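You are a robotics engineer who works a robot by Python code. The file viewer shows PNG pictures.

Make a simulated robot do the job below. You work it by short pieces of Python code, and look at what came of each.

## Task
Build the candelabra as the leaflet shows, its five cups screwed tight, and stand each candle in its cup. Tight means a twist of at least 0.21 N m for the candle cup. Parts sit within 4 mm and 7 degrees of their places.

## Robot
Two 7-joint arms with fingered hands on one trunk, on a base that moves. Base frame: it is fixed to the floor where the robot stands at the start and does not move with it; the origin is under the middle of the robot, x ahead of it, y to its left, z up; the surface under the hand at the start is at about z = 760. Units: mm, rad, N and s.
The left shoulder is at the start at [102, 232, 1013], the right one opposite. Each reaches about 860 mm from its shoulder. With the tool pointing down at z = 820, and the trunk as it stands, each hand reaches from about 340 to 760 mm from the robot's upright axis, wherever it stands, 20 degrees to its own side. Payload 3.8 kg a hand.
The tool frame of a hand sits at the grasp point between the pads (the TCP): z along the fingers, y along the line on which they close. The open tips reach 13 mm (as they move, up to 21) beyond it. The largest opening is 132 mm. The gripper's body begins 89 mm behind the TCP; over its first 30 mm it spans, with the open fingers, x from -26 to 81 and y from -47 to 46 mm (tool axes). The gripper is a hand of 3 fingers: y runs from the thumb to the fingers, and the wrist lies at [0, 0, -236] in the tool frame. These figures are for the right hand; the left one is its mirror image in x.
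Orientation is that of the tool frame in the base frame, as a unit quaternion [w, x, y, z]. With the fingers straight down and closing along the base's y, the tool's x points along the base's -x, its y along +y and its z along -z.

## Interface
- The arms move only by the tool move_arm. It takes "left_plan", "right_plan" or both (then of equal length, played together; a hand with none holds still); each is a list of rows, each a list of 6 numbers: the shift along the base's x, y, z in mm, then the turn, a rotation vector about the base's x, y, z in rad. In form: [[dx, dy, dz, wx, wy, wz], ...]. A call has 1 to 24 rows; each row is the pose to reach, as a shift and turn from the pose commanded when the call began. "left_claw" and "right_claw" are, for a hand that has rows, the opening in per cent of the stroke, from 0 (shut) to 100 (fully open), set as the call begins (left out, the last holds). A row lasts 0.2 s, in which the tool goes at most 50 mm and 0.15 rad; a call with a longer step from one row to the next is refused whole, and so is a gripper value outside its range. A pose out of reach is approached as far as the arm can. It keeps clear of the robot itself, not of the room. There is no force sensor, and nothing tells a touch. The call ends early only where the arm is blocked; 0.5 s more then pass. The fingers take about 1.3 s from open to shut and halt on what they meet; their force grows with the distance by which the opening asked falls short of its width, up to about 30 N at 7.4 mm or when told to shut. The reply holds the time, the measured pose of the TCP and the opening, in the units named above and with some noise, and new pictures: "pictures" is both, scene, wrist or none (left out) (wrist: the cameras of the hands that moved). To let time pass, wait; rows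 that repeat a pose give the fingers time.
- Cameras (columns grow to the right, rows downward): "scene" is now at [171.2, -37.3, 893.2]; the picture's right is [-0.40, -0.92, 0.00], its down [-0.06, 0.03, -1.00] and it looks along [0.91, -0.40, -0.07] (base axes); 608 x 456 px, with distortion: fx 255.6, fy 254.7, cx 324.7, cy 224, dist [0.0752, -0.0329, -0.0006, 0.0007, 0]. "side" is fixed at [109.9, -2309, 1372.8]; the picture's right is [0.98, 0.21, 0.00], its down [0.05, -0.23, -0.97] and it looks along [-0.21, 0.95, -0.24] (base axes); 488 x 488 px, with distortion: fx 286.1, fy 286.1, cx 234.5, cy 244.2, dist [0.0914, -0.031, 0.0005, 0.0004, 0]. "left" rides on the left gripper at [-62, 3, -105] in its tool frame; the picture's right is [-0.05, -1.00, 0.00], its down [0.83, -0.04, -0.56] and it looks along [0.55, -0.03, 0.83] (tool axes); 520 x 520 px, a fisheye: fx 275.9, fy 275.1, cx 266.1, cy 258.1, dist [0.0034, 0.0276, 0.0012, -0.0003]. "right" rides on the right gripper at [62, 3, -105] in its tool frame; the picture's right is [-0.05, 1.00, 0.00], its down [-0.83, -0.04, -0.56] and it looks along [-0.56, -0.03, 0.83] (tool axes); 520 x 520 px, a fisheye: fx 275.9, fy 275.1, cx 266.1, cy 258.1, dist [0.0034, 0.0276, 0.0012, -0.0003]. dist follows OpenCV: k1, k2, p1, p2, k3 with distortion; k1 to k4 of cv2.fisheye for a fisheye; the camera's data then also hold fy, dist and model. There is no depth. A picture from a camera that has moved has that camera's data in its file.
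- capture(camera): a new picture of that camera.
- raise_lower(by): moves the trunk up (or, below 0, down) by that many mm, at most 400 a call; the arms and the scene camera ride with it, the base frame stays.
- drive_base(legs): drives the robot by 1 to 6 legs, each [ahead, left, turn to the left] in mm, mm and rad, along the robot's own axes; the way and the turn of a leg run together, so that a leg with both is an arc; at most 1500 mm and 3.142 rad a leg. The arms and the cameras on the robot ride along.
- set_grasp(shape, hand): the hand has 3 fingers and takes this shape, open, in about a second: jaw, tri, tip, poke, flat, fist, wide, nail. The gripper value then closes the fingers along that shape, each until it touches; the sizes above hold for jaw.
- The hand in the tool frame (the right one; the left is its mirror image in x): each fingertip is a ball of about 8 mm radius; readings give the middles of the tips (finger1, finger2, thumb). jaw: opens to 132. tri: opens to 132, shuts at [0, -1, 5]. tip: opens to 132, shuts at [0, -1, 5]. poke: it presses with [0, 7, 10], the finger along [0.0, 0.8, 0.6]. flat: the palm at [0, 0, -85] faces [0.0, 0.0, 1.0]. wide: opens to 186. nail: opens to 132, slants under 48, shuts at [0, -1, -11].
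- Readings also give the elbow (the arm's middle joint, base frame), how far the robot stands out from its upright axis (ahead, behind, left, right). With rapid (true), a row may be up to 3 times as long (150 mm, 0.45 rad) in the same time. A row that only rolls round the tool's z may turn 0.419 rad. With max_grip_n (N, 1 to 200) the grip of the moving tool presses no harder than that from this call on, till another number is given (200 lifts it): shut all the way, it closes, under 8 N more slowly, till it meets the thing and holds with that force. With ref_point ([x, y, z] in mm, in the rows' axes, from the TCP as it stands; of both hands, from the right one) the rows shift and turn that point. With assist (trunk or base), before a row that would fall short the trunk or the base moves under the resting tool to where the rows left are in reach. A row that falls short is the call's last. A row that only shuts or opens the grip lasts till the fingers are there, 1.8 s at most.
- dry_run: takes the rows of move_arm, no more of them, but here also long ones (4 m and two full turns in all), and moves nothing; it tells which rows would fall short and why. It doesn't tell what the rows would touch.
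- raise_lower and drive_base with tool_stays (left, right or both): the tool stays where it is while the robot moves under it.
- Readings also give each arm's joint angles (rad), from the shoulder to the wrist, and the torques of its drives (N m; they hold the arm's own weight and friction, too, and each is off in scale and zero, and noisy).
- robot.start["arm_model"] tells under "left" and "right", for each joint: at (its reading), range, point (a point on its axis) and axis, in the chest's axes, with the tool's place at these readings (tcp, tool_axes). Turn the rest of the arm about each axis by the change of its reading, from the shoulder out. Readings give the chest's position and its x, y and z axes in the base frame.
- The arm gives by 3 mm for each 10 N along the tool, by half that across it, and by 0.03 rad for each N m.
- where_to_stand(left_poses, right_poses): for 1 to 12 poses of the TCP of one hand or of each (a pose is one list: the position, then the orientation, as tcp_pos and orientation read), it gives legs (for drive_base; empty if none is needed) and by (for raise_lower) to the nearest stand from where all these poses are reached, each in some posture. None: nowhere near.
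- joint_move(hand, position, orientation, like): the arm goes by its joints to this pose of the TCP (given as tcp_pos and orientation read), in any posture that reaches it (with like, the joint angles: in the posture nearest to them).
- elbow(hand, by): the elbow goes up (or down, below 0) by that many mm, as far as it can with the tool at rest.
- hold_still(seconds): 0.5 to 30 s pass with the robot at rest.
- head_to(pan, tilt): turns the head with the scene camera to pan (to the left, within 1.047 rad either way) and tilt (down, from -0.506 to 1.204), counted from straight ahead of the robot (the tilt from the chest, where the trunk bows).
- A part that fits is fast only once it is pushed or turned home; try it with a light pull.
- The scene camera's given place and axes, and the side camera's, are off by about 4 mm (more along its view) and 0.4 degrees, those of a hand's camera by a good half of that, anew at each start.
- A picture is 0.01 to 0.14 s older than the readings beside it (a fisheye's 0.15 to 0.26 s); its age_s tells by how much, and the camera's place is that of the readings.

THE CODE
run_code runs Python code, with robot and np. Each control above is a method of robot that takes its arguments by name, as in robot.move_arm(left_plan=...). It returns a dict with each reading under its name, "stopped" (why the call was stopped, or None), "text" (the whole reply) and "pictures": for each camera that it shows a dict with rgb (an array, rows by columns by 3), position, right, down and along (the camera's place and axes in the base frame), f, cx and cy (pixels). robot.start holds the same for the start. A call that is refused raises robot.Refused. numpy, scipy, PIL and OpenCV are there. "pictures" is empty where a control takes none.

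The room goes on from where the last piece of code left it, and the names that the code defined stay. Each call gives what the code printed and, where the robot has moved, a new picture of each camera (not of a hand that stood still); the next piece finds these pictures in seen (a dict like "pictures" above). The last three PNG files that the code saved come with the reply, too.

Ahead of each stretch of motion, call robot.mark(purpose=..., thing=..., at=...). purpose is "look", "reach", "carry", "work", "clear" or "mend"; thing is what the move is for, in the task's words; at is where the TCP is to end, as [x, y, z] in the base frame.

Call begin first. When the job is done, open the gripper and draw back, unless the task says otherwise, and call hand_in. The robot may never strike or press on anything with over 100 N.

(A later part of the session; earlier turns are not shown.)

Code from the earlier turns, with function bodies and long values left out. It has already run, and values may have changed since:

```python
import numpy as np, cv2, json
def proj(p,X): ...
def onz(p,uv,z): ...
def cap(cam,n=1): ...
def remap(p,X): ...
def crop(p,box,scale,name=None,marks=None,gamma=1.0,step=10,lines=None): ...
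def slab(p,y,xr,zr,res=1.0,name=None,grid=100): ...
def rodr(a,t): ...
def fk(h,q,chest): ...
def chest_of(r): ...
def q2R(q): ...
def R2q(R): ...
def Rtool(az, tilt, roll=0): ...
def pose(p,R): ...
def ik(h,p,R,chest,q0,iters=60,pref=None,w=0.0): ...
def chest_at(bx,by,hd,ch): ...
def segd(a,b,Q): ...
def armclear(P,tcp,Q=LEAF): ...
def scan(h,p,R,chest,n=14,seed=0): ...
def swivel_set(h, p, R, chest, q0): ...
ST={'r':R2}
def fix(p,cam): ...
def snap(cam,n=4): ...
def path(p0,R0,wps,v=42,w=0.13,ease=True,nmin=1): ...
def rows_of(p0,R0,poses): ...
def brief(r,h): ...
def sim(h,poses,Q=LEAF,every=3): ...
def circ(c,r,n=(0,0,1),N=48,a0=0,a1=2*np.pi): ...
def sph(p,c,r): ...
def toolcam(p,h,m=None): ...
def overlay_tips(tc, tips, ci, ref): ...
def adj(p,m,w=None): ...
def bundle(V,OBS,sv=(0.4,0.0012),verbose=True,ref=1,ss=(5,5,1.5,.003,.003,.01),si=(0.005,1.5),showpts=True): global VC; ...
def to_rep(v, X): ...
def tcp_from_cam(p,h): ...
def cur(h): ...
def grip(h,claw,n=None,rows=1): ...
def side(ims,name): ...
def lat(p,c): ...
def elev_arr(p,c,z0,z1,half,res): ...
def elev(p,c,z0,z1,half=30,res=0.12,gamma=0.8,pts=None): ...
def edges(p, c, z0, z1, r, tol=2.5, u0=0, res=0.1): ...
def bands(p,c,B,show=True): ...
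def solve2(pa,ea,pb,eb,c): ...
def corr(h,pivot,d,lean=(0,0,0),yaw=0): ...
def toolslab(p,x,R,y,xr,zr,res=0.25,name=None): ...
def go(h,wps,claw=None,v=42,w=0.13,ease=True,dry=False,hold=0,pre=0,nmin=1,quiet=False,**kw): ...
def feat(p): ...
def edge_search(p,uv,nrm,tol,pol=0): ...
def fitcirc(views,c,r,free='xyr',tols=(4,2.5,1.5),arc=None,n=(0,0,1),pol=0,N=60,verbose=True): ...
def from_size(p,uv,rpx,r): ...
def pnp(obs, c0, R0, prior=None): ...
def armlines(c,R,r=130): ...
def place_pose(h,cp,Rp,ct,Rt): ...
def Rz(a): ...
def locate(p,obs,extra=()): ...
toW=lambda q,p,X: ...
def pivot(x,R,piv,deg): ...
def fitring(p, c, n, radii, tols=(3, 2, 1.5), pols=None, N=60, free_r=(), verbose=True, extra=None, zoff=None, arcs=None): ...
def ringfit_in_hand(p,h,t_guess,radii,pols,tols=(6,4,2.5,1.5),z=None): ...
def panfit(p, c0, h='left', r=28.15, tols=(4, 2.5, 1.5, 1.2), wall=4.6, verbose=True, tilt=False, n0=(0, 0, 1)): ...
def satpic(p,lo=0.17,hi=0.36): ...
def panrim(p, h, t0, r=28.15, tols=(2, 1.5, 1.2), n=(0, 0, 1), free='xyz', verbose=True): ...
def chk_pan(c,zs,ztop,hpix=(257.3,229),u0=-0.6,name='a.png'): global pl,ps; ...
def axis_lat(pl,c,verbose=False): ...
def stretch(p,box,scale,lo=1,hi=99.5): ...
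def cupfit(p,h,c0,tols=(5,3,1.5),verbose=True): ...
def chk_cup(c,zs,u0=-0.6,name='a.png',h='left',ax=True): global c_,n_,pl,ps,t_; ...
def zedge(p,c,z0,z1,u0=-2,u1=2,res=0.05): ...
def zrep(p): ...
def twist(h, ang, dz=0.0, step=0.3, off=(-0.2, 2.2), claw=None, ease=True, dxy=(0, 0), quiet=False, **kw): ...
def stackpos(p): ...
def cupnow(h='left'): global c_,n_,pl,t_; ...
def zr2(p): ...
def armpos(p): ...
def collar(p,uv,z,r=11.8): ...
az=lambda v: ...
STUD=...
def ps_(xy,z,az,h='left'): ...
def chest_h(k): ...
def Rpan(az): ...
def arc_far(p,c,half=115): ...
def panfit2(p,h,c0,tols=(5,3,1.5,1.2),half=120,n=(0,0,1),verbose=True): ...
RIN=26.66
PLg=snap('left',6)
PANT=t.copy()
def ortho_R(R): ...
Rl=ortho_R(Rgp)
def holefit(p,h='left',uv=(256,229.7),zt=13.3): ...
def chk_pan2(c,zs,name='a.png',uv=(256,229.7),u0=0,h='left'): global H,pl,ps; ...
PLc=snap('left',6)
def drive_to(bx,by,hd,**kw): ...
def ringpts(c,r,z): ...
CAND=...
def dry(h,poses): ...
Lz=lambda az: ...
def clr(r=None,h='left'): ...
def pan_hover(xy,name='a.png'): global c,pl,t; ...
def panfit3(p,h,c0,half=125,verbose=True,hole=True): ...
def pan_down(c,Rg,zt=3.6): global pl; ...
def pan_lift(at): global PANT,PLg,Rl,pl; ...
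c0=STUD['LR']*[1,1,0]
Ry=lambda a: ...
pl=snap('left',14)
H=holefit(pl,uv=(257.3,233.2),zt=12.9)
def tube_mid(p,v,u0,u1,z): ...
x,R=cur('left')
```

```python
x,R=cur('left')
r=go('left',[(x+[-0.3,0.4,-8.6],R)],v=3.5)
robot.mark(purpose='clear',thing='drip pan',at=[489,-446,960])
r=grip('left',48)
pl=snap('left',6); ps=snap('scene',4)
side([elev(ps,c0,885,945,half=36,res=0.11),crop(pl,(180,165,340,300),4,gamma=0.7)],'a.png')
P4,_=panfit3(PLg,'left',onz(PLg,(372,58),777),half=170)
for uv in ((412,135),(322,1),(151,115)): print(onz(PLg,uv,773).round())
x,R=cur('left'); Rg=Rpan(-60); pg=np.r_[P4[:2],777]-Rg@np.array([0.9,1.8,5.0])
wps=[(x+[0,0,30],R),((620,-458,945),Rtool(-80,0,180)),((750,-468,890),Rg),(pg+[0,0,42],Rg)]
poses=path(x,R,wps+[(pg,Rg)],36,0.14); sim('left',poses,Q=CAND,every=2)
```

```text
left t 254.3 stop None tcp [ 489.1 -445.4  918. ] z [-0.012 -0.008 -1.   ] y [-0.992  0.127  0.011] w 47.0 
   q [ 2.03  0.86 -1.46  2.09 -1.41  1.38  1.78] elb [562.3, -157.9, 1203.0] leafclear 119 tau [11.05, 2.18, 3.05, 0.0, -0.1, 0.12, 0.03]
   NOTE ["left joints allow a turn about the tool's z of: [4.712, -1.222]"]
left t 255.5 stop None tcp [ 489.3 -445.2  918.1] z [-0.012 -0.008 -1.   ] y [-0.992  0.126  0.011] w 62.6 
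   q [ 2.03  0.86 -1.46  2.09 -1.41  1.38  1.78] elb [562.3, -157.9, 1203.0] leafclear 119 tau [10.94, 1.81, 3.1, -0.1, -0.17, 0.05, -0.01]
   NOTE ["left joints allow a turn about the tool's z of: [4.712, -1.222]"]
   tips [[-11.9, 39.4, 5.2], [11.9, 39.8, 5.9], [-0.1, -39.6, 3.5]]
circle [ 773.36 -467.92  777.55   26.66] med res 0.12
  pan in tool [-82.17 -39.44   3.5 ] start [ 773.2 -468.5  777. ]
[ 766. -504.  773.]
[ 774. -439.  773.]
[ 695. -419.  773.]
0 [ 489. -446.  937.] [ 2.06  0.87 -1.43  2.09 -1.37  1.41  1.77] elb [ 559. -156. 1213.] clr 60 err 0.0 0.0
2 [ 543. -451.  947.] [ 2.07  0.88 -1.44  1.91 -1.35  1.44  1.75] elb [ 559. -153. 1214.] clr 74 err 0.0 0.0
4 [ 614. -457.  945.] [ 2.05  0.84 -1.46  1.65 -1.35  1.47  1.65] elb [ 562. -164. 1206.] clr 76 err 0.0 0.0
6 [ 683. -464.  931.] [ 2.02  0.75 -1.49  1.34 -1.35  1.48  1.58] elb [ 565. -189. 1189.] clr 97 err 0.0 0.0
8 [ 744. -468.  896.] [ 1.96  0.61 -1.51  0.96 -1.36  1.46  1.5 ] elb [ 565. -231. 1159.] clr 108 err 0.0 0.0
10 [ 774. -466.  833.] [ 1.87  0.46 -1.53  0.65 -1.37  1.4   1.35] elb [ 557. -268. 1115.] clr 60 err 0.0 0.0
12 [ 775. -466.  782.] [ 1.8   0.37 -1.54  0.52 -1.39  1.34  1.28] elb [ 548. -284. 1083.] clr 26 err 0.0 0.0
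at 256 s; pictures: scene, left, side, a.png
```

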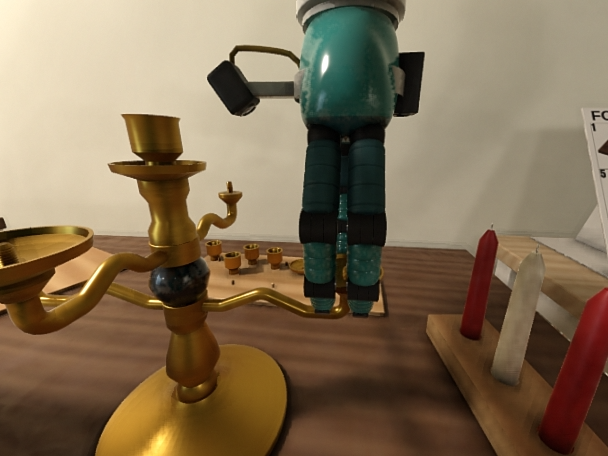

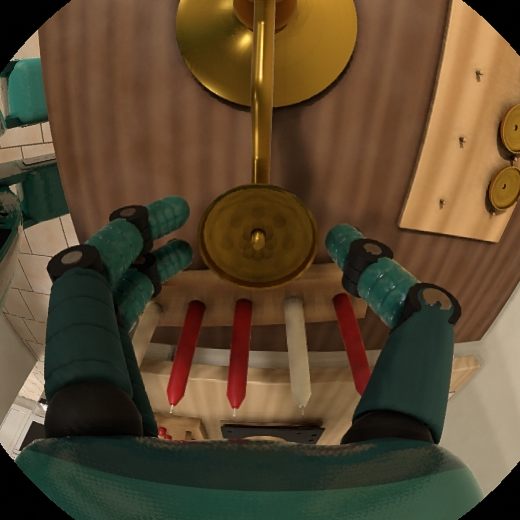

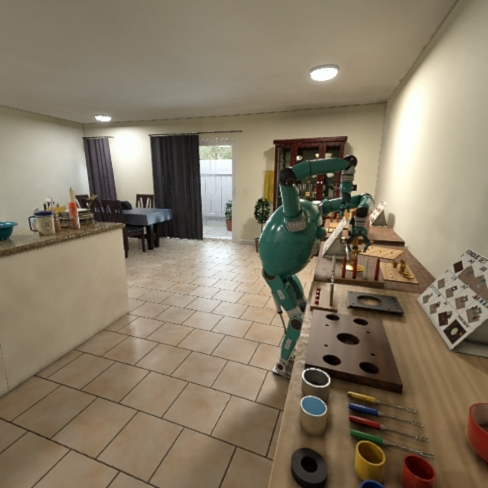

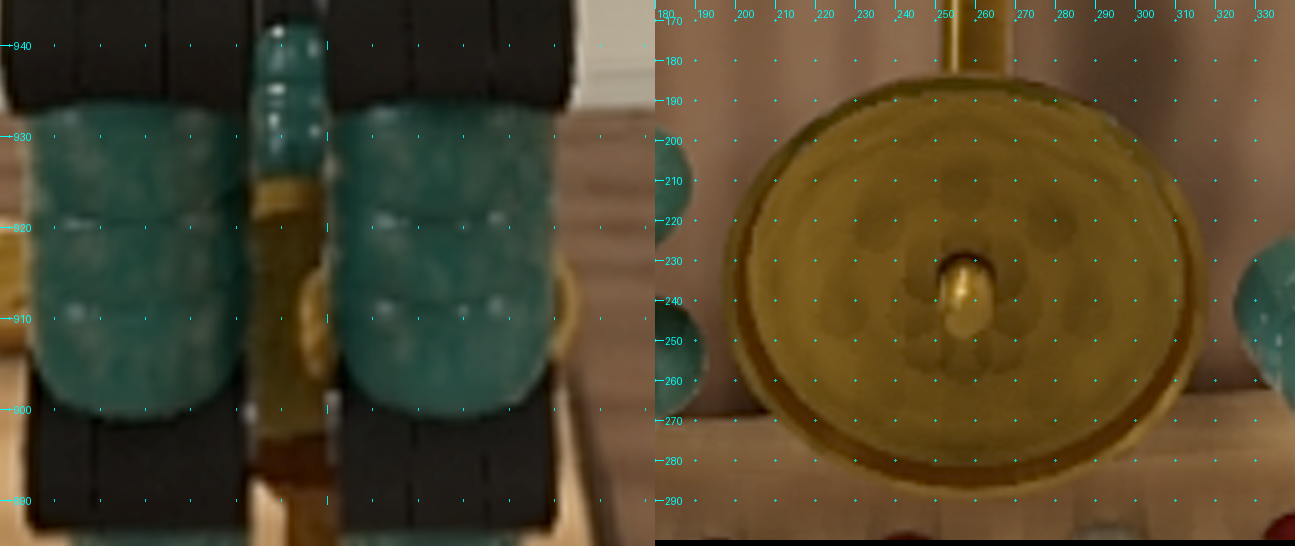

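```python
robot.mark(purpose='reach',thing='drip pan',at=[float(v) for v in pg])
wps=[(x+[0,0,32],R),((620,-458,950),Rtool(-80,0,180)),((750,-468,895),Rg),(pg+[0,0,44],Rg)]
r=go('left',wps,v=38,hold=2)
pl=snap('left',6); c,t=panfit3(pl,'left',(P4[0],P4[1],777)); clr()
u,v=proj(pl,c); crop(pl,(u-100,v-70,u+100,v+70),5,'a.png',gamma=0.7,lines=[circ(c,RIN)])
```

```text
left t 258.4 stop None tcp [ 775.2 -466.3  827.7] z [-0.015 -0.01  -1.   ] y [-0.866 -0.5    0.018] w 62.6 
   q [ 1.86  0.45 -1.5   0.63 -1.4   1.4   1.34] elb [555.5, -268.2, 1110.7] leafclear 114 tau [16.02, 3.64, 0.78, 0.09, -0.25, -0.03, -0.04]
   NOTE ["left joints allow a turn about the tool's z of: [4.363, -1.571]"]
circle [ 772.86 -469.63  778.46   26.66] med res 0.24
  pan in tool [ 2.64  2.46 47.69] start [ 773.4 -470.4  777. ]
clear of candelabra 50 leaflet 114
at 258 s; pictures: scene, left, side, a.png
```

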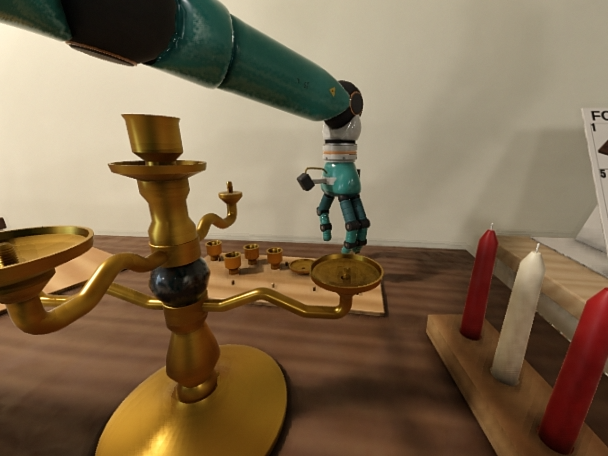

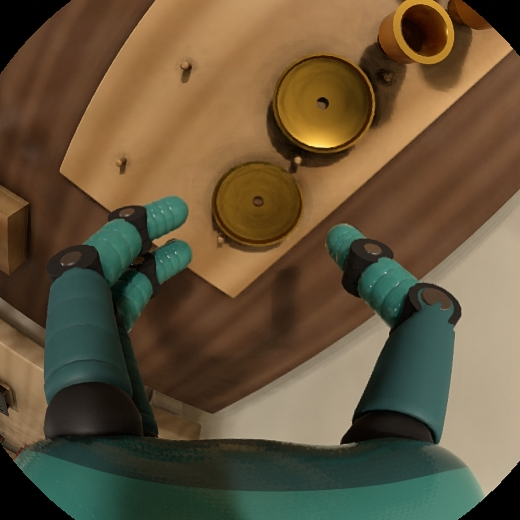

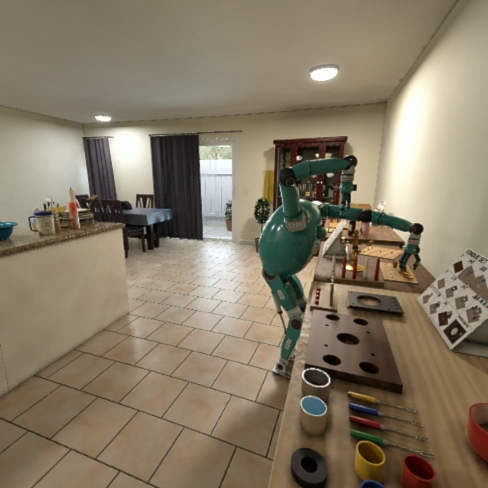

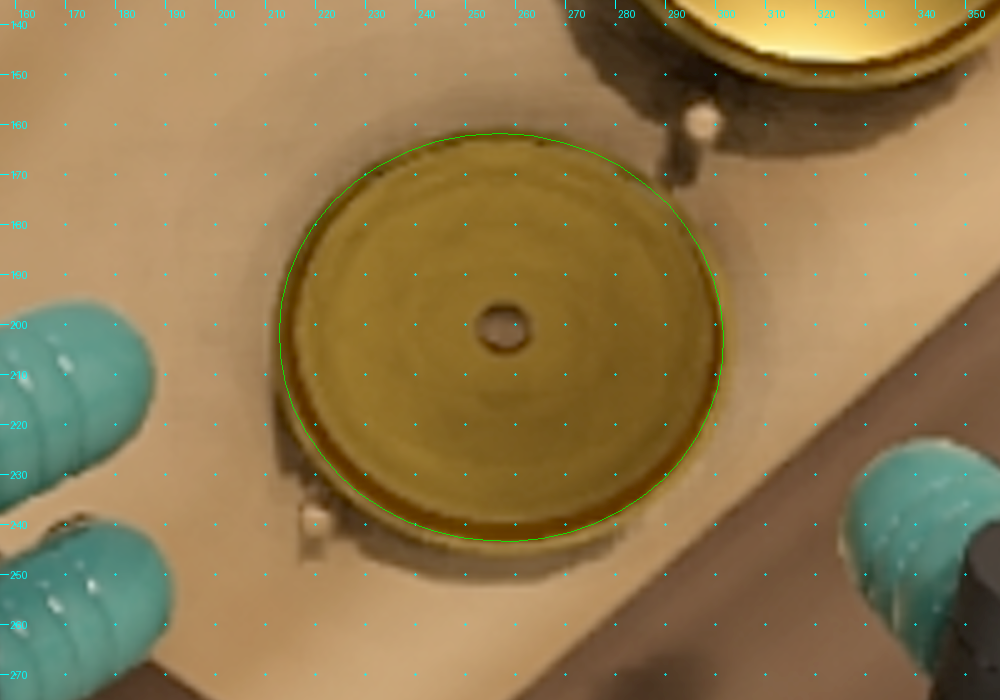

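```python
r=robot.elbow(hand='left',by=40); ST['r']=r; brief(r,'left'); clr()
pl=snap('left',6); c,t=panfit3(pl,'left',(P4[0],P4[1],777))
c,t=pan_down(c,Rg)
```

```text
left t 259.9 stop None tcp [ 774.  -466.8  826.2] z [-0.015 -0.01  -1.   ] y [-0.866 -0.5    0.018] w 62.6 
   q [ 2.03  0.39 -2.14  0.62 -0.77  1.22  1.24] elb [548.6, -290.8, 1145.5] leafclear 139 tau [16.26, 3.56, 0.05, -3.01, -0.25, 0.16, 0.0]
clear of candelabra 75 leaflet 139
circle [ 771.72 -470.48  778.13   26.66] med res 0.16
  pan in tool [ 2.36  2.82 48.62] start [ 771.9 -470.9  777. ]
[ 772.802 -468.819  781.169]
left t 261.6 stop None tcp [ 774.7 -469.5  782.5] z [-0.016 -0.007 -1.   ] y [-0.865 -0.502  0.017] w 62.5 
   q [ 1.92  0.31 -2.13  0.46 -0.78  1.22  1.19] elb [540.3, -307.6, 1103.5] leafclear 132 tau [14.28, 2.39, -0.67, -2.02, 0.0, -0.34, -0.09]
   NOTE ["left joints allow a turn about the tool's z of: [4.189, -1.92]"]
[ 774.63  -468.673  781.252]
circle [ 773.76 -470.63  777.23   26.66] med res 0.08
  pan in tool [1.27 1.67 4.05] start [ 774.  -471.   776.5]
clear of candelabra 34 leaflet 132
at 262 s; pictures: scene, left, side, a.png
```

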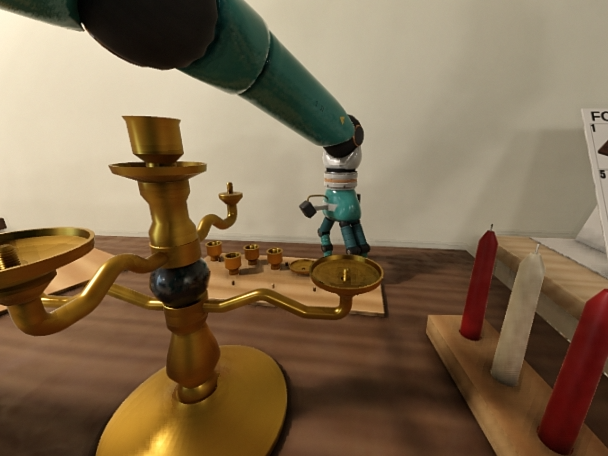

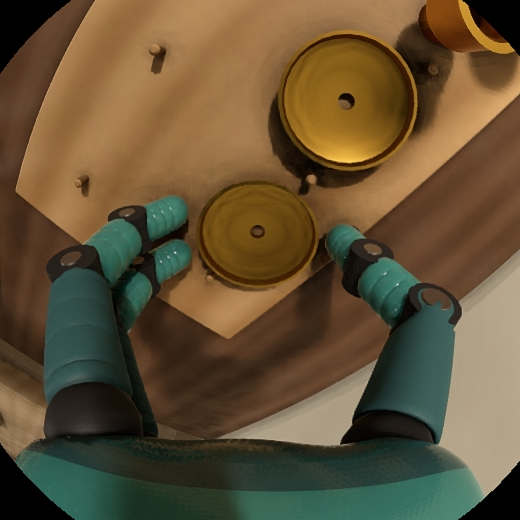

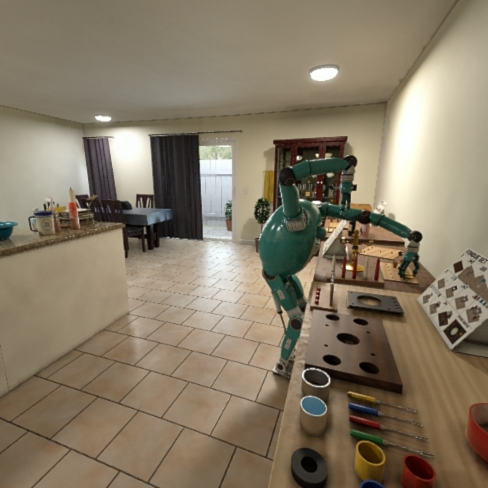

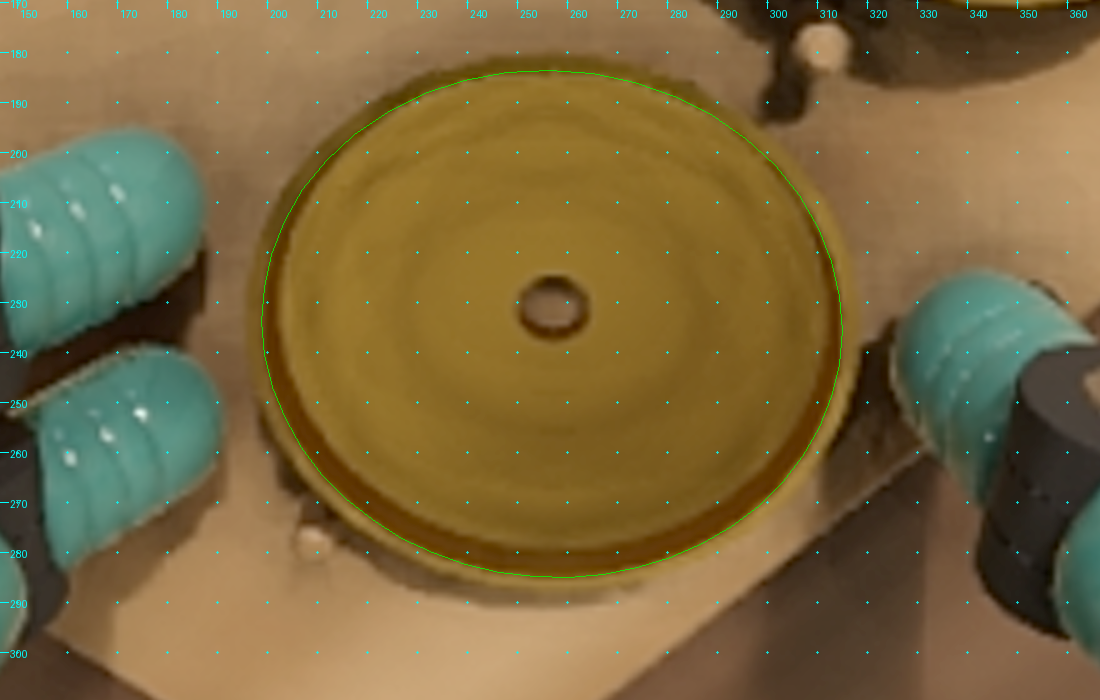

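```python
def pan_lift(at):
    global PLg,Rl,pl,PANT
    r=grip('left',0,7)
    if r['left_width']>48.5: r=grip('left',0,7)
    PLg=snap('left',4); Rl=ortho_R(tcp_from_cam(PLg,'left')[1])
    if not 45<r['left_width']<49.5: print('BAD WIDTH'); return
    robot.mark(purpose='carry',thing='drip pan',at=[float(v) for v in at])
    r=robot.move_arm(left_plan=[[0,0,3,0,0,0],[0,0,8,0,0,0],[0,0,14,0,0,0]]); ST['r']=r; brief(r,'left'); print(r['left_fingertips'])
    pl=snap('left',6); x,R=tcp_from_cam(pl,'left')
    c,PANT=panfit3(pl,'left',x+R@np.array([1,2,4.5]),half=80,hole=False)
    side([crop(PLg,(180,165,340,300),4,gamma=0.7),crop(pl,(180,165,340,300),4,gamma=0.7,lines=[circ(c,RIN)])],'a.png')
pan_lift(STUD['SF']+[0,0,16])
```

```text
left t 262.3 stop None tcp [ 775.8 -468.8  781.5] z [-0.013 -0.006 -1.   ] y [-0.866 -0.5    0.014] w 51.1 
   q [ 1.92  0.31 -2.13  0.46 -0.78  1.22  1.19] elb [540.3, -307.6, 1103.5] leafclear 132 tau [13.81, 1.61, -0.67, -1.69, 0.16, 0.16, -0.02]
   NOTE ["left joints allow a turn about the tool's z of: [4.189, -1.92]"]
   tips [[-11.9, 32.1, 4.9], [11.2, 33.6, 6.1], [-0.4, -36.5, 4.2]]
left t 263.0 stop None tcp [ 776.  -468.7  781.1] z [-0.013 -0.006 -1.   ] y [-0.866 -0.5    0.014] w 48.0 
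   q [ 1.92  0.31 -2.13  0.46 -0.78  1.22  1.19] elb [540.3, -307.6, 1103.5] leafclear 132 tau [13.94, 1.57, -0.59, -1.83, 0.21, 0.25, -0.03]
   NOTE ["left joints allow a turn about the tool's z of: [4.189, -1.92]"]
   tips [[-11.9, 29.2, 4.0], [11.5, 29.3, 4.7], [0.2, -35.0, 4.2]]
left t 264.1 stop None tcp [ 774.7 -468.8  796.1] z [-0.02  -0.007 -1.   ] y [-0.865 -0.501  0.021] w 47.0 
   q [ 1.96  0.35 -2.12  0.53 -0.78  1.21  1.22] elb [544.4, -298.8, 1122.1] leafclear 133 tau [17.01, 3.79, -0.43, -2.74, -0.21, -0.01, 0.03]
   NOTE ["left joints allow a turn about the tool's z of: [4.189, -1.745]"]
[[-11.9, 29.2, 4.0], [12.2, 29.9, 4.9], [-0.1, -34.0, 3.9]]
circle [ 773.47 -469.89  790.29   26.66] med res 0.08
  pan in tool [0.46 0.65 3.71] start [ 772.6 -471.   789.5]
at 264 s; pictures: scene, left, side, a.png
```

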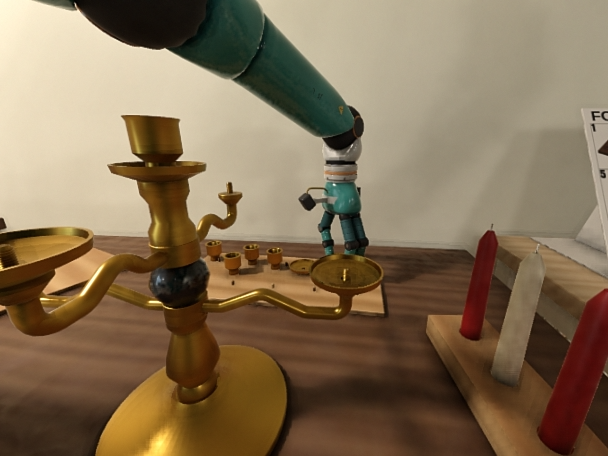

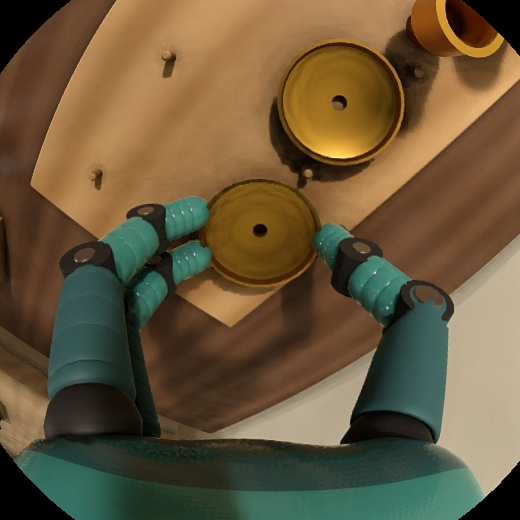

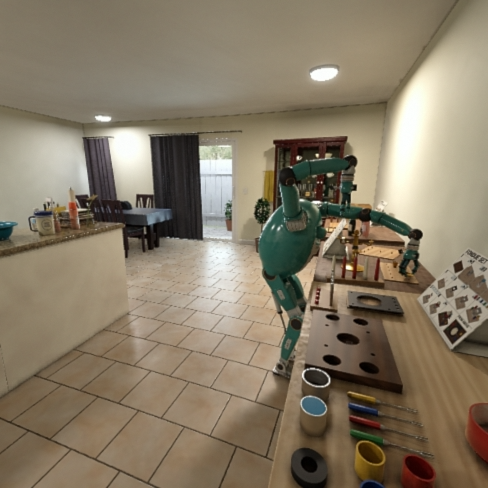

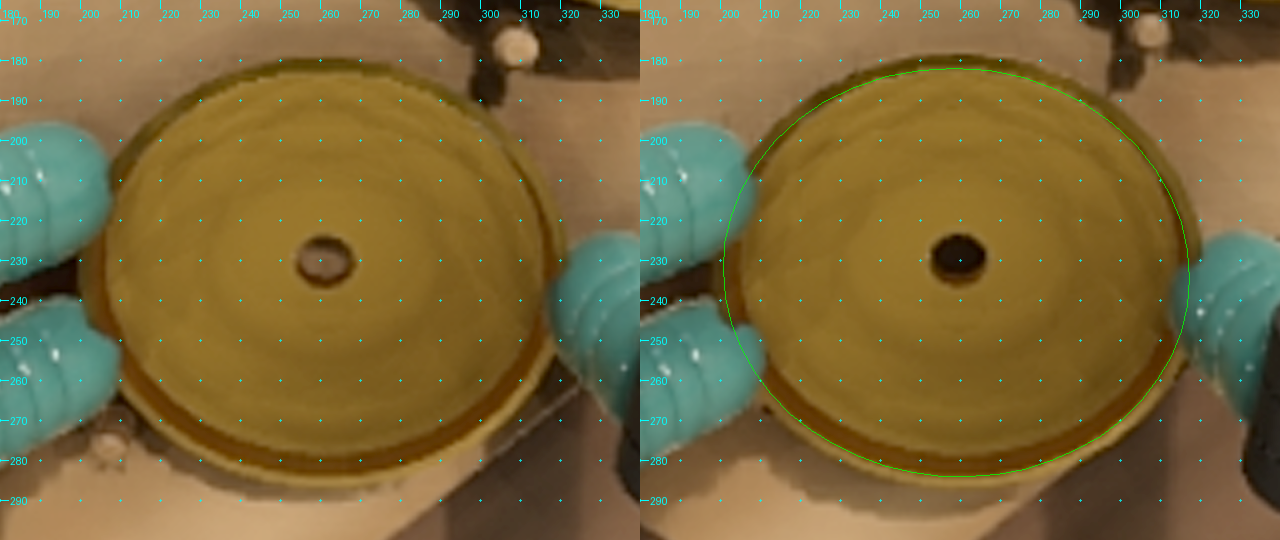

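```python
ps=snap('scene',6); c0=STUD['SF']*[1,1,0]; ZS=964.0
o,pts=bands(ps,c0,[(956,961,2.7,1.5,0),(949,951,11.8,2,0)]); 
x,R=cur('left'); Ry=lambda a: Rz(a)@Rl
R1=Ry(17); p1=c0+[0,0,ZS+6.5+11.7]-R1@PANT; print(p1,R1[:,1])
wps=[((765,-462,875),Ry(2)),((680,-400,985),Ry(10)),(p1+[16,-10,12],Ry(16)),(p1,R1)]
r=go('left',wps,v=32,hold=3); clr()
ps=snap('scene',8); pl=snap('left',14); H=holefit(pl,uv=(259.5,229.5),zt=12.4)
print('hole',H.round(2),'scene lat',lat(ps,c0)@(H-c0))
side([elev(ps,c0,935,1015,half=40,res=0.11),crop(pl,(180,120,340,300),4.2,gamma=0.7)],'a.png')
```

```text
scene lat [ 0.32 -0.95  0.  ] z958:-0.28(r2.8) z950:-0.10(r11.8)
[ 590.141 -330.676  985.904] [-0.679 -0.734  0.013]
left t 267.3 stop None tcp [ 593.2 -327.7  985.5] z [-0.012 -0.004 -1.   ] y [-0.68  -0.734  0.011] w 47.4 
   q [ 2.58  1.2  -2.1   1.98 -1.05  1.18  2.09] elb [489.0, -69.4, 1321.3] leafclear 179 tau [9.72, -1.55, 2.24, -2.14, -0.1, 0.08, -0.04]
   NOTE ["left joints allow a turn about the tool's z of: [5.236, -1.047]"]
clear of candelabra 169 leaflet 179
circle [ 592.16 -327.8   972.01    3.5 ] med res 0.14
hole tool [ 0.78  0.29 12.4 ]
hole [ 592.16 -327.8   972.01] scene lat -2.8278932229579925
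at 267 s; pictures: scene, left, side, a.png
```

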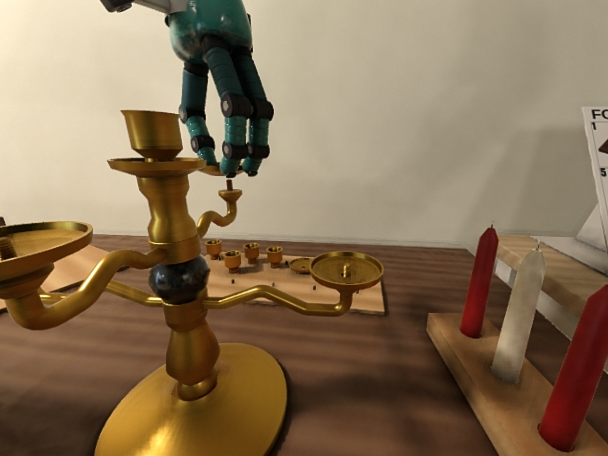

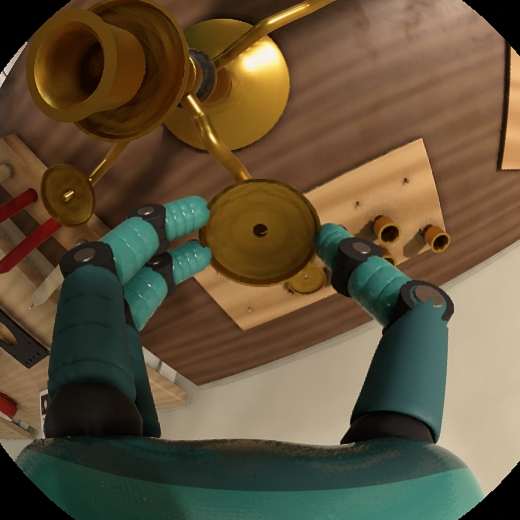

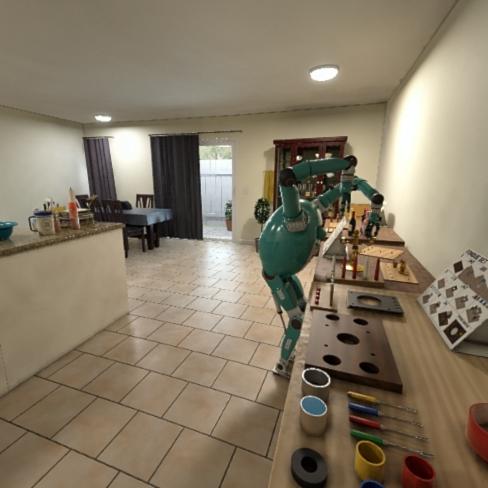

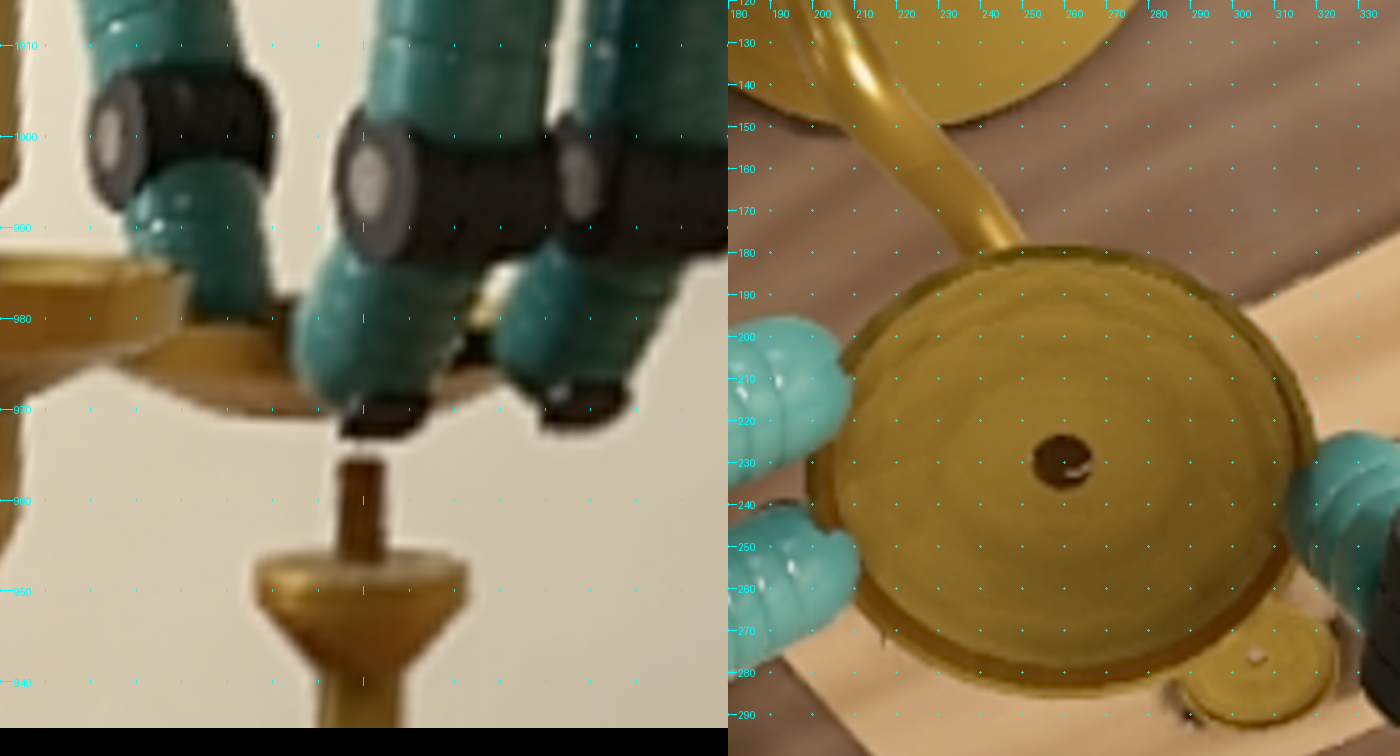

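```python
Cf0=fitcirc(PLc,(501,-317,766.3),77.5,free='xyz',tols=(8,4,1.5)); sf0=fitcirc(PLc,onz(PLc,(434,48),951.5),11.8,free='xy',tols=(4,2,1.2),N=36)
Cc0=fitcirc(PLc,onz(PLc,(378,108),1018.5),12.47,free='xy',tols=(6,3,1.5),pol=1)
sn0,_=panfit3(PLc,'left',onz(PLc,(255,170),963.5),half=170)
print('rel',sf0[:3]-Cf0[:3],sf0[:3]-Cc0[:3],sn0-Cc0[:3])
Cf=fitcirc(pl,(501,-317,766.3),77.5,free='xyz',tols=(8,4,1.5),arc=(-80,130)); Cc=fitcirc(pl,onz(pl,(68,68),1018.5),12.47,free='xy',tols=(8,4,1.5),pol=1)
print('stud by foot',(Cf[:3]+sf0[:3]-Cf0[:3]).round(1),'by cup',(Cc[:3]+sf0[:3]-Cc0[:3]).round(1),'hole',H.round(1))
u,v=proj(pl,H); qs=stretch(pl,(u-6,v-5,u+6,v+5),1); S=Cf[:3]+sf0[:3]-Cf0[:3]
side([crop(qs,(u-13,v-13,u+13,v+13),20,step=5,lines=[circ(H,3.5),(circ(np.r_[S[:2],963],2.7),1),(circ(np.r_[S[:2],951],11.8),2)]),crop(pl,(20,0,300,200),2.6,lines=[circ(Cf[:3],77.5),circ(Cc[:3],12.47)])],'a.png')
```

```text
circle [ 500.71 -316.71  769.1    77.5 ] med res 0.14
circle [ 592.58 -332.75  951.5    11.8 ] med res 0.32
circle [ 501.87 -318.49 1018.5    12.47] med res 0.42
circle [ 411.36 -302.52  965.49   26.66] med res 0.07
  pan in tool [ -3.15   6.87 101.59] start [ 410.6 -303.3  963.5]
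rel [ 91.874 -16.038 182.4  ] [ 90.709 -14.265 -67.   ] [-90.511  15.967 -53.011]
circle [ 500.35 -317.58  767.03   77.5 ] med res 0.1
circle [ 499.97 -317.94 1018.5    12.47] med res 0.37
stud by foot [ 592.2 -333.6  949.4] by cup [ 590.7 -332.2  951.5] hole [ 592.2 -327.8  972. ]
at 267 s; pictures: a.png
```

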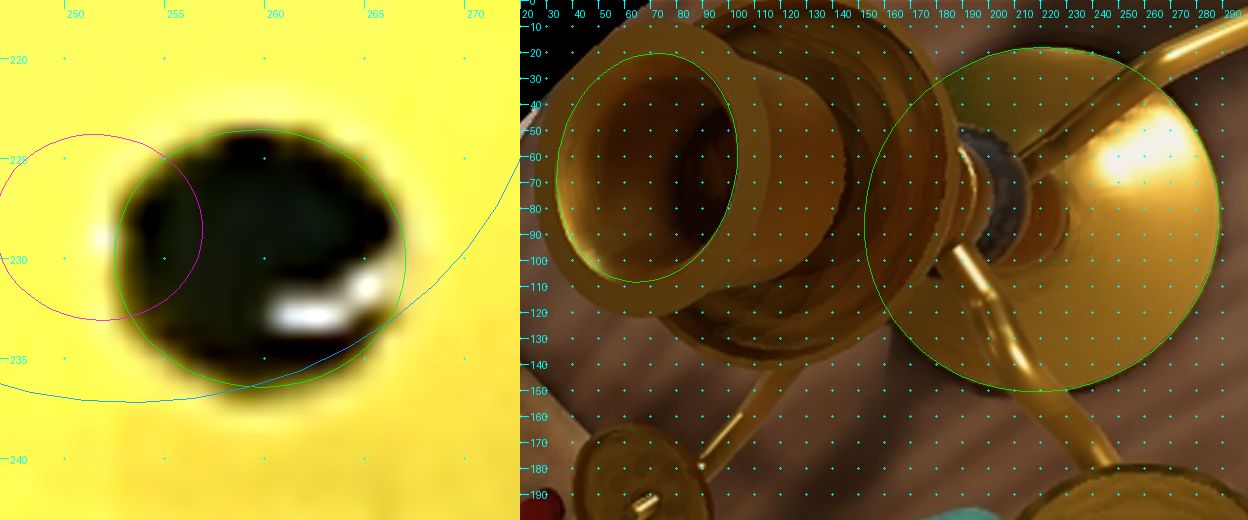

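```python
x,R=cur('left')
r=go('left',[(x+[-1.3,-4.2,-3.2],R)],v=3.5,hold=1)
chk_pan2(c0,963.3,uv=(259.5,229.5))
```

```text
left t 268.2 stop None tcp [ 591.8 -333.7  981.1] z [-0.011 -0.002 -1.   ] y [-0.681 -0.732  0.009] w 47.4 
   q [ 2.57  1.18 -2.1   1.98 -1.05  1.18  2.1 ] elb [488.9, -73.9, 1320.8] leafclear 179 tau [9.45, -1.51, 2.36, -2.06, -0.21, -0.01, 0.02]
   NOTE ["left joints allow a turn about the tool's z of: [5.236, -1.047]"]
circle [ 592.26 -335.47  968.38    3.5 ] med res 0.12
hole tool [ 1.24  0.31 13.3 ]
tcp [ 591.72 -334.36  981.68]
at 268 s; pictures: scene, left, side, a.png
```

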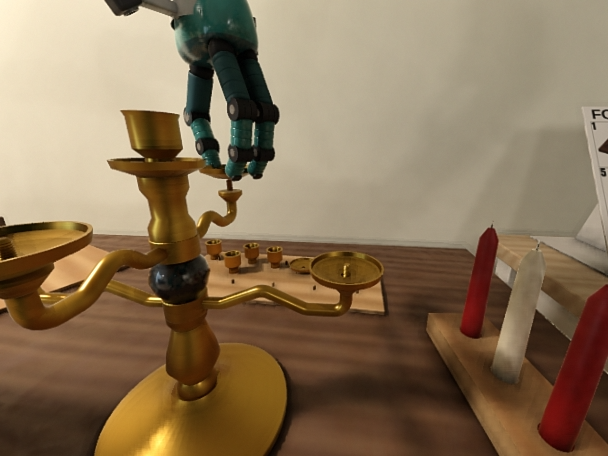

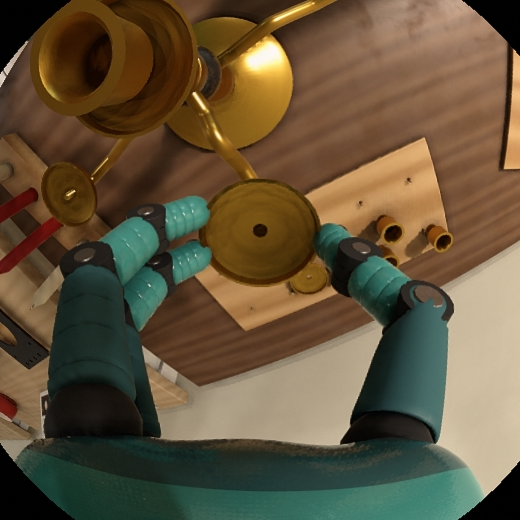

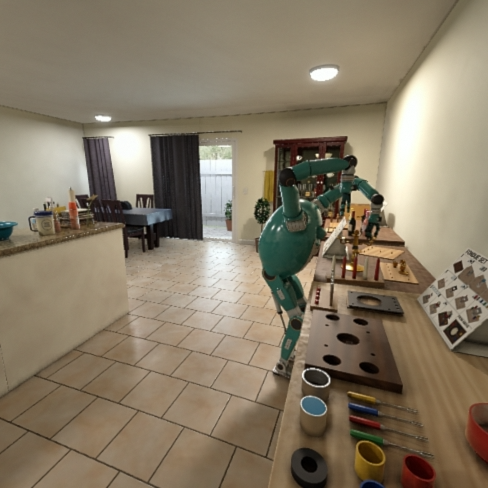

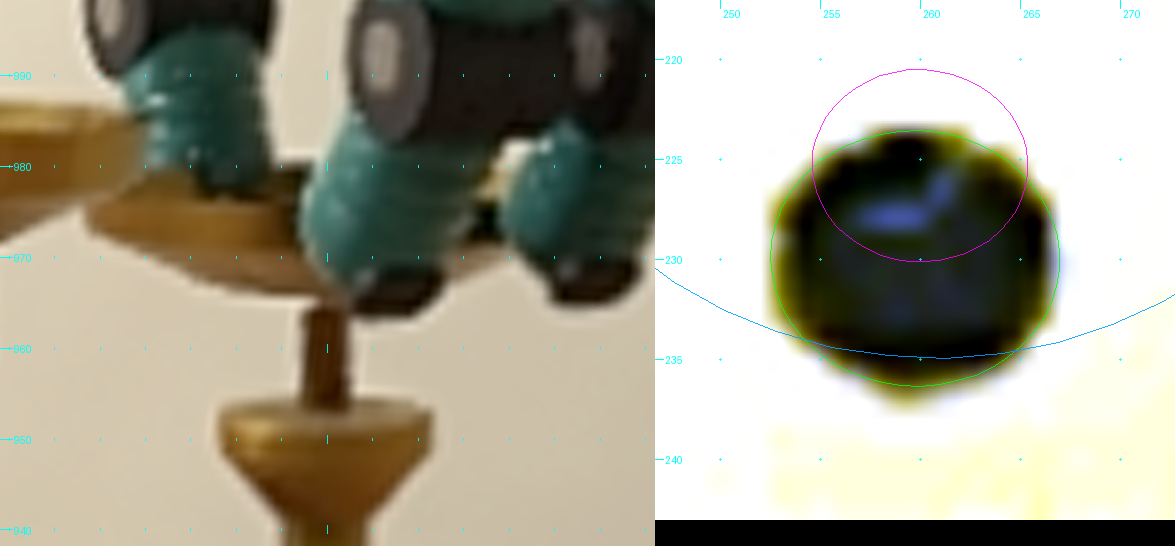

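```python
x,R=cur('left')
r=go('left',[(x+[-0.85,-0.1,-0.5],R)],v=3.5)
chk_pan2(c0,963.3,uv=(259.5,229.5))
```

```text
left t 268.6 stop None tcp [ 589.6 -334.2  982. ] z [-0.012 -0.004 -1.   ] y [-0.68  -0.734  0.011] w 47.4 
   q [ 2.57  1.18 -2.1   1.98 -1.05  1.17  2.1 ] elb [492.2, -71.0, 1325.2] leafclear 179 tau [10.06, -0.9, 2.22, -1.63, -0.21, -0.02, 0.02]
   NOTE ["left joints allow a turn about the tool's z of: [5.236, -1.047]"]
circle [ 590.41 -334.69  967.44    3.5 ] med res 0.14
hole tool [ 1.24  0.31 13.29]
tcp [ 589.86 -333.58  980.74]
at 269 s; pictures: scene, side, a.png
```

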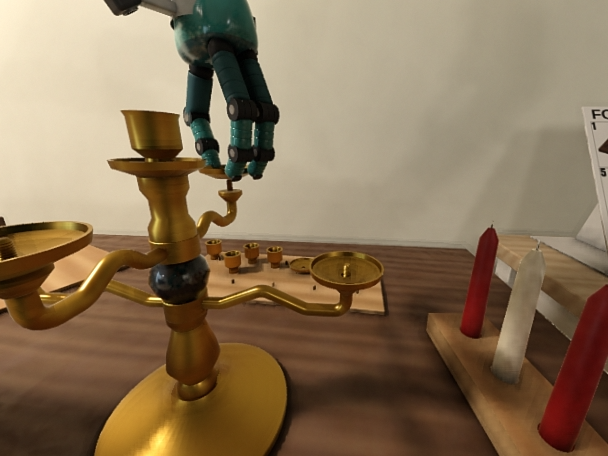

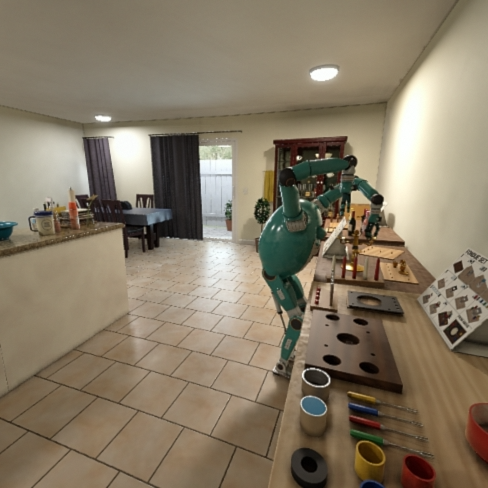

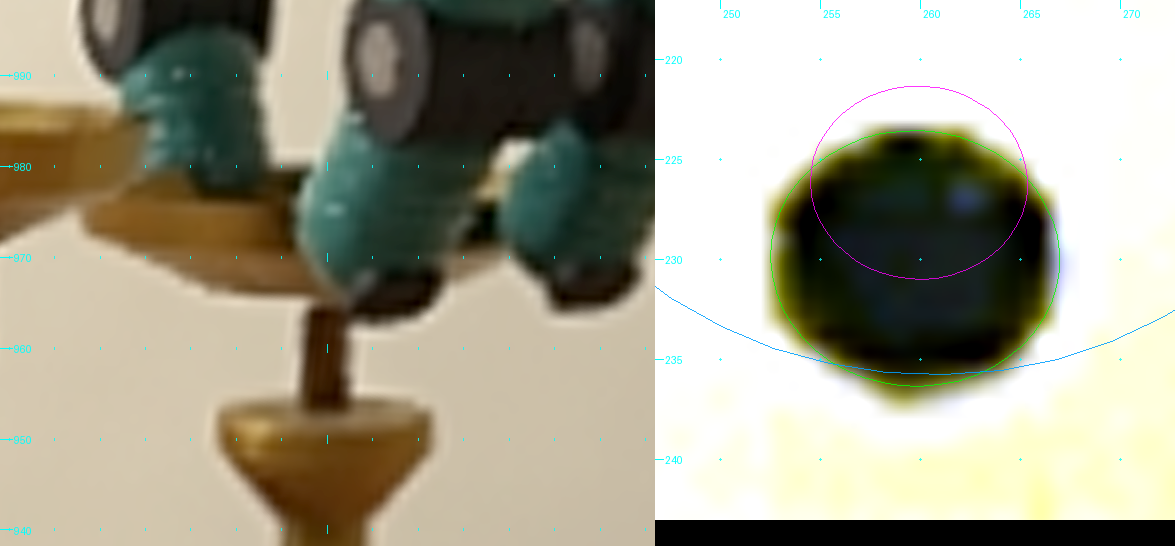

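```python
x,R=cur('left')
r=go('left',[(x+[-0.1,-0.1,-6.5],R)],v=2.2)
chk_pan2(c0,963.3,uv=(259.5,229.5))
```

```text
left t 269.8 stop None tcp [ 589.4 -333.6  977.1] z [-0.012 -0.004 -1.   ] y [-0.678 -0.735  0.011] w 47.4 
   q [ 2.56  1.18 -2.1   1.99 -1.06  1.16  2.12] elb [491.8, -72.0, 1320.6] leafclear 178 tau [8.62, -2.23, 2.08, -0.55, 0.29, 0.05, 0.01]
   NOTE ["left joints allow a turn about the tool's z of: [5.236, -1.047]"]
circle [ 589.82 -335.76  962.71    3.5 ] med res 0.37
hole tool [ 1.9   0.12 13.29]
tcp [ 588.66 -334.33  976.01]
at 270 s; pictures: scene, left, side, a.png
```

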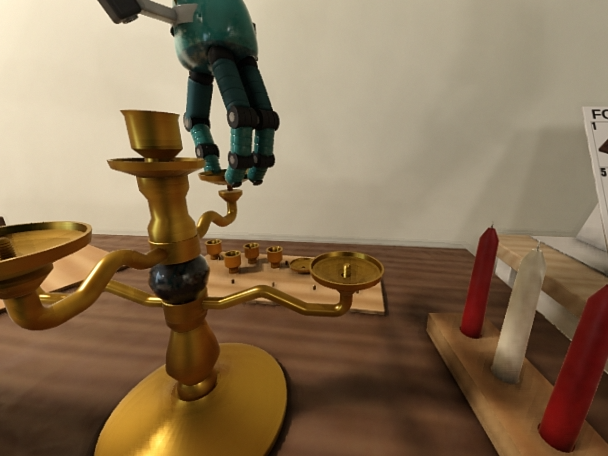

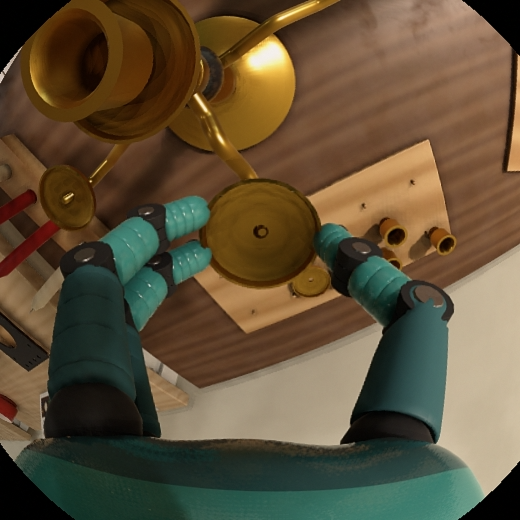

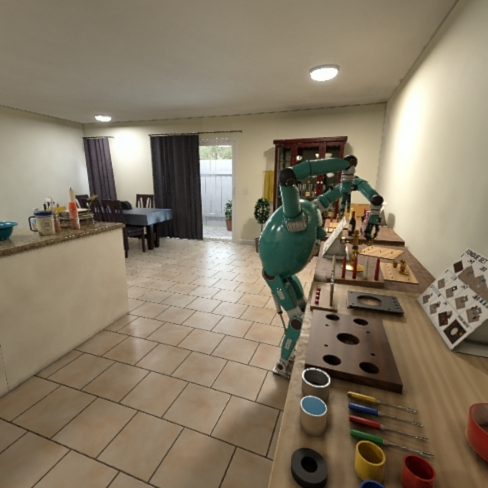

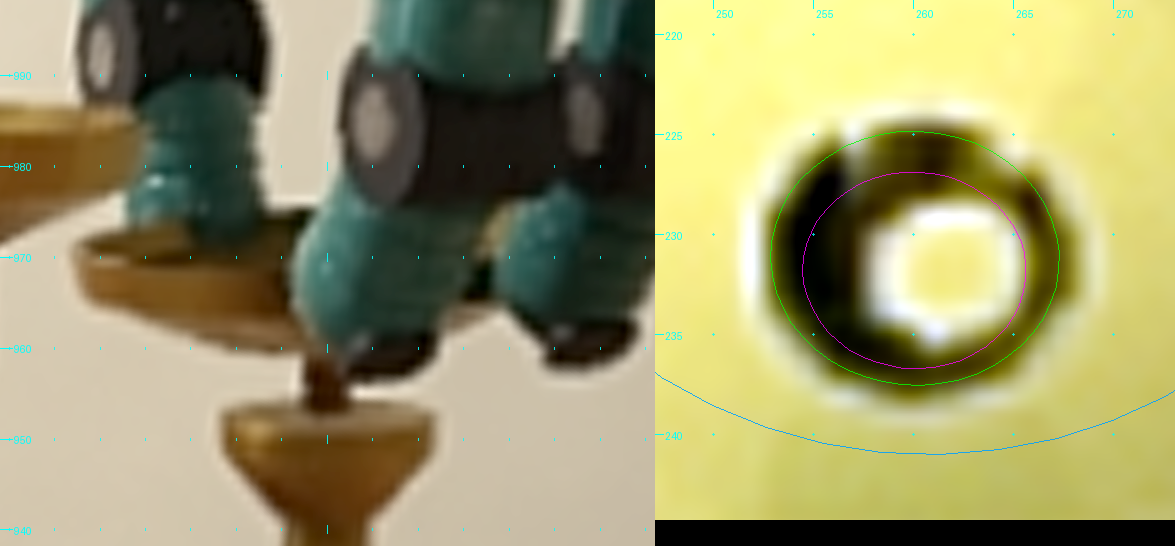

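```python
x,R=cur('left')
r=go('left',[(x+[0.9,0.7,-2],R),(x+[0.9,0.7,-7.2],R)],v=3)
ps=snap('scene',6); pl=snap('left',6); print(tcp_from_cam(pl,'left')[0])
side([elev(ps,c0,935,1000,half=40,res=0.11),crop(pl,(180,165,340,300),4,gamma=0.7)],'a.png')
```

```text
left t 270.7 stop None tcp [ 589.4 -333.4  968. ] z [-0.012 -0.004 -1.   ] y [-0.678 -0.735  0.011] w 47.4 
   q [ 2.55  1.18 -2.11  2.   -1.07  1.14  2.12] elb [491.1, -76.0, 1317.4] leafclear 177 tau [8.89, -1.87, 2.2, -1.54, -0.09, 0.01, 0.0]
   NOTE ["left joints allow a turn about the tool's z of: [5.236, -1.047]"]
[ 589.001 -333.32   968.371]
at 271 s; pictures: scene, left, side, a.png
```

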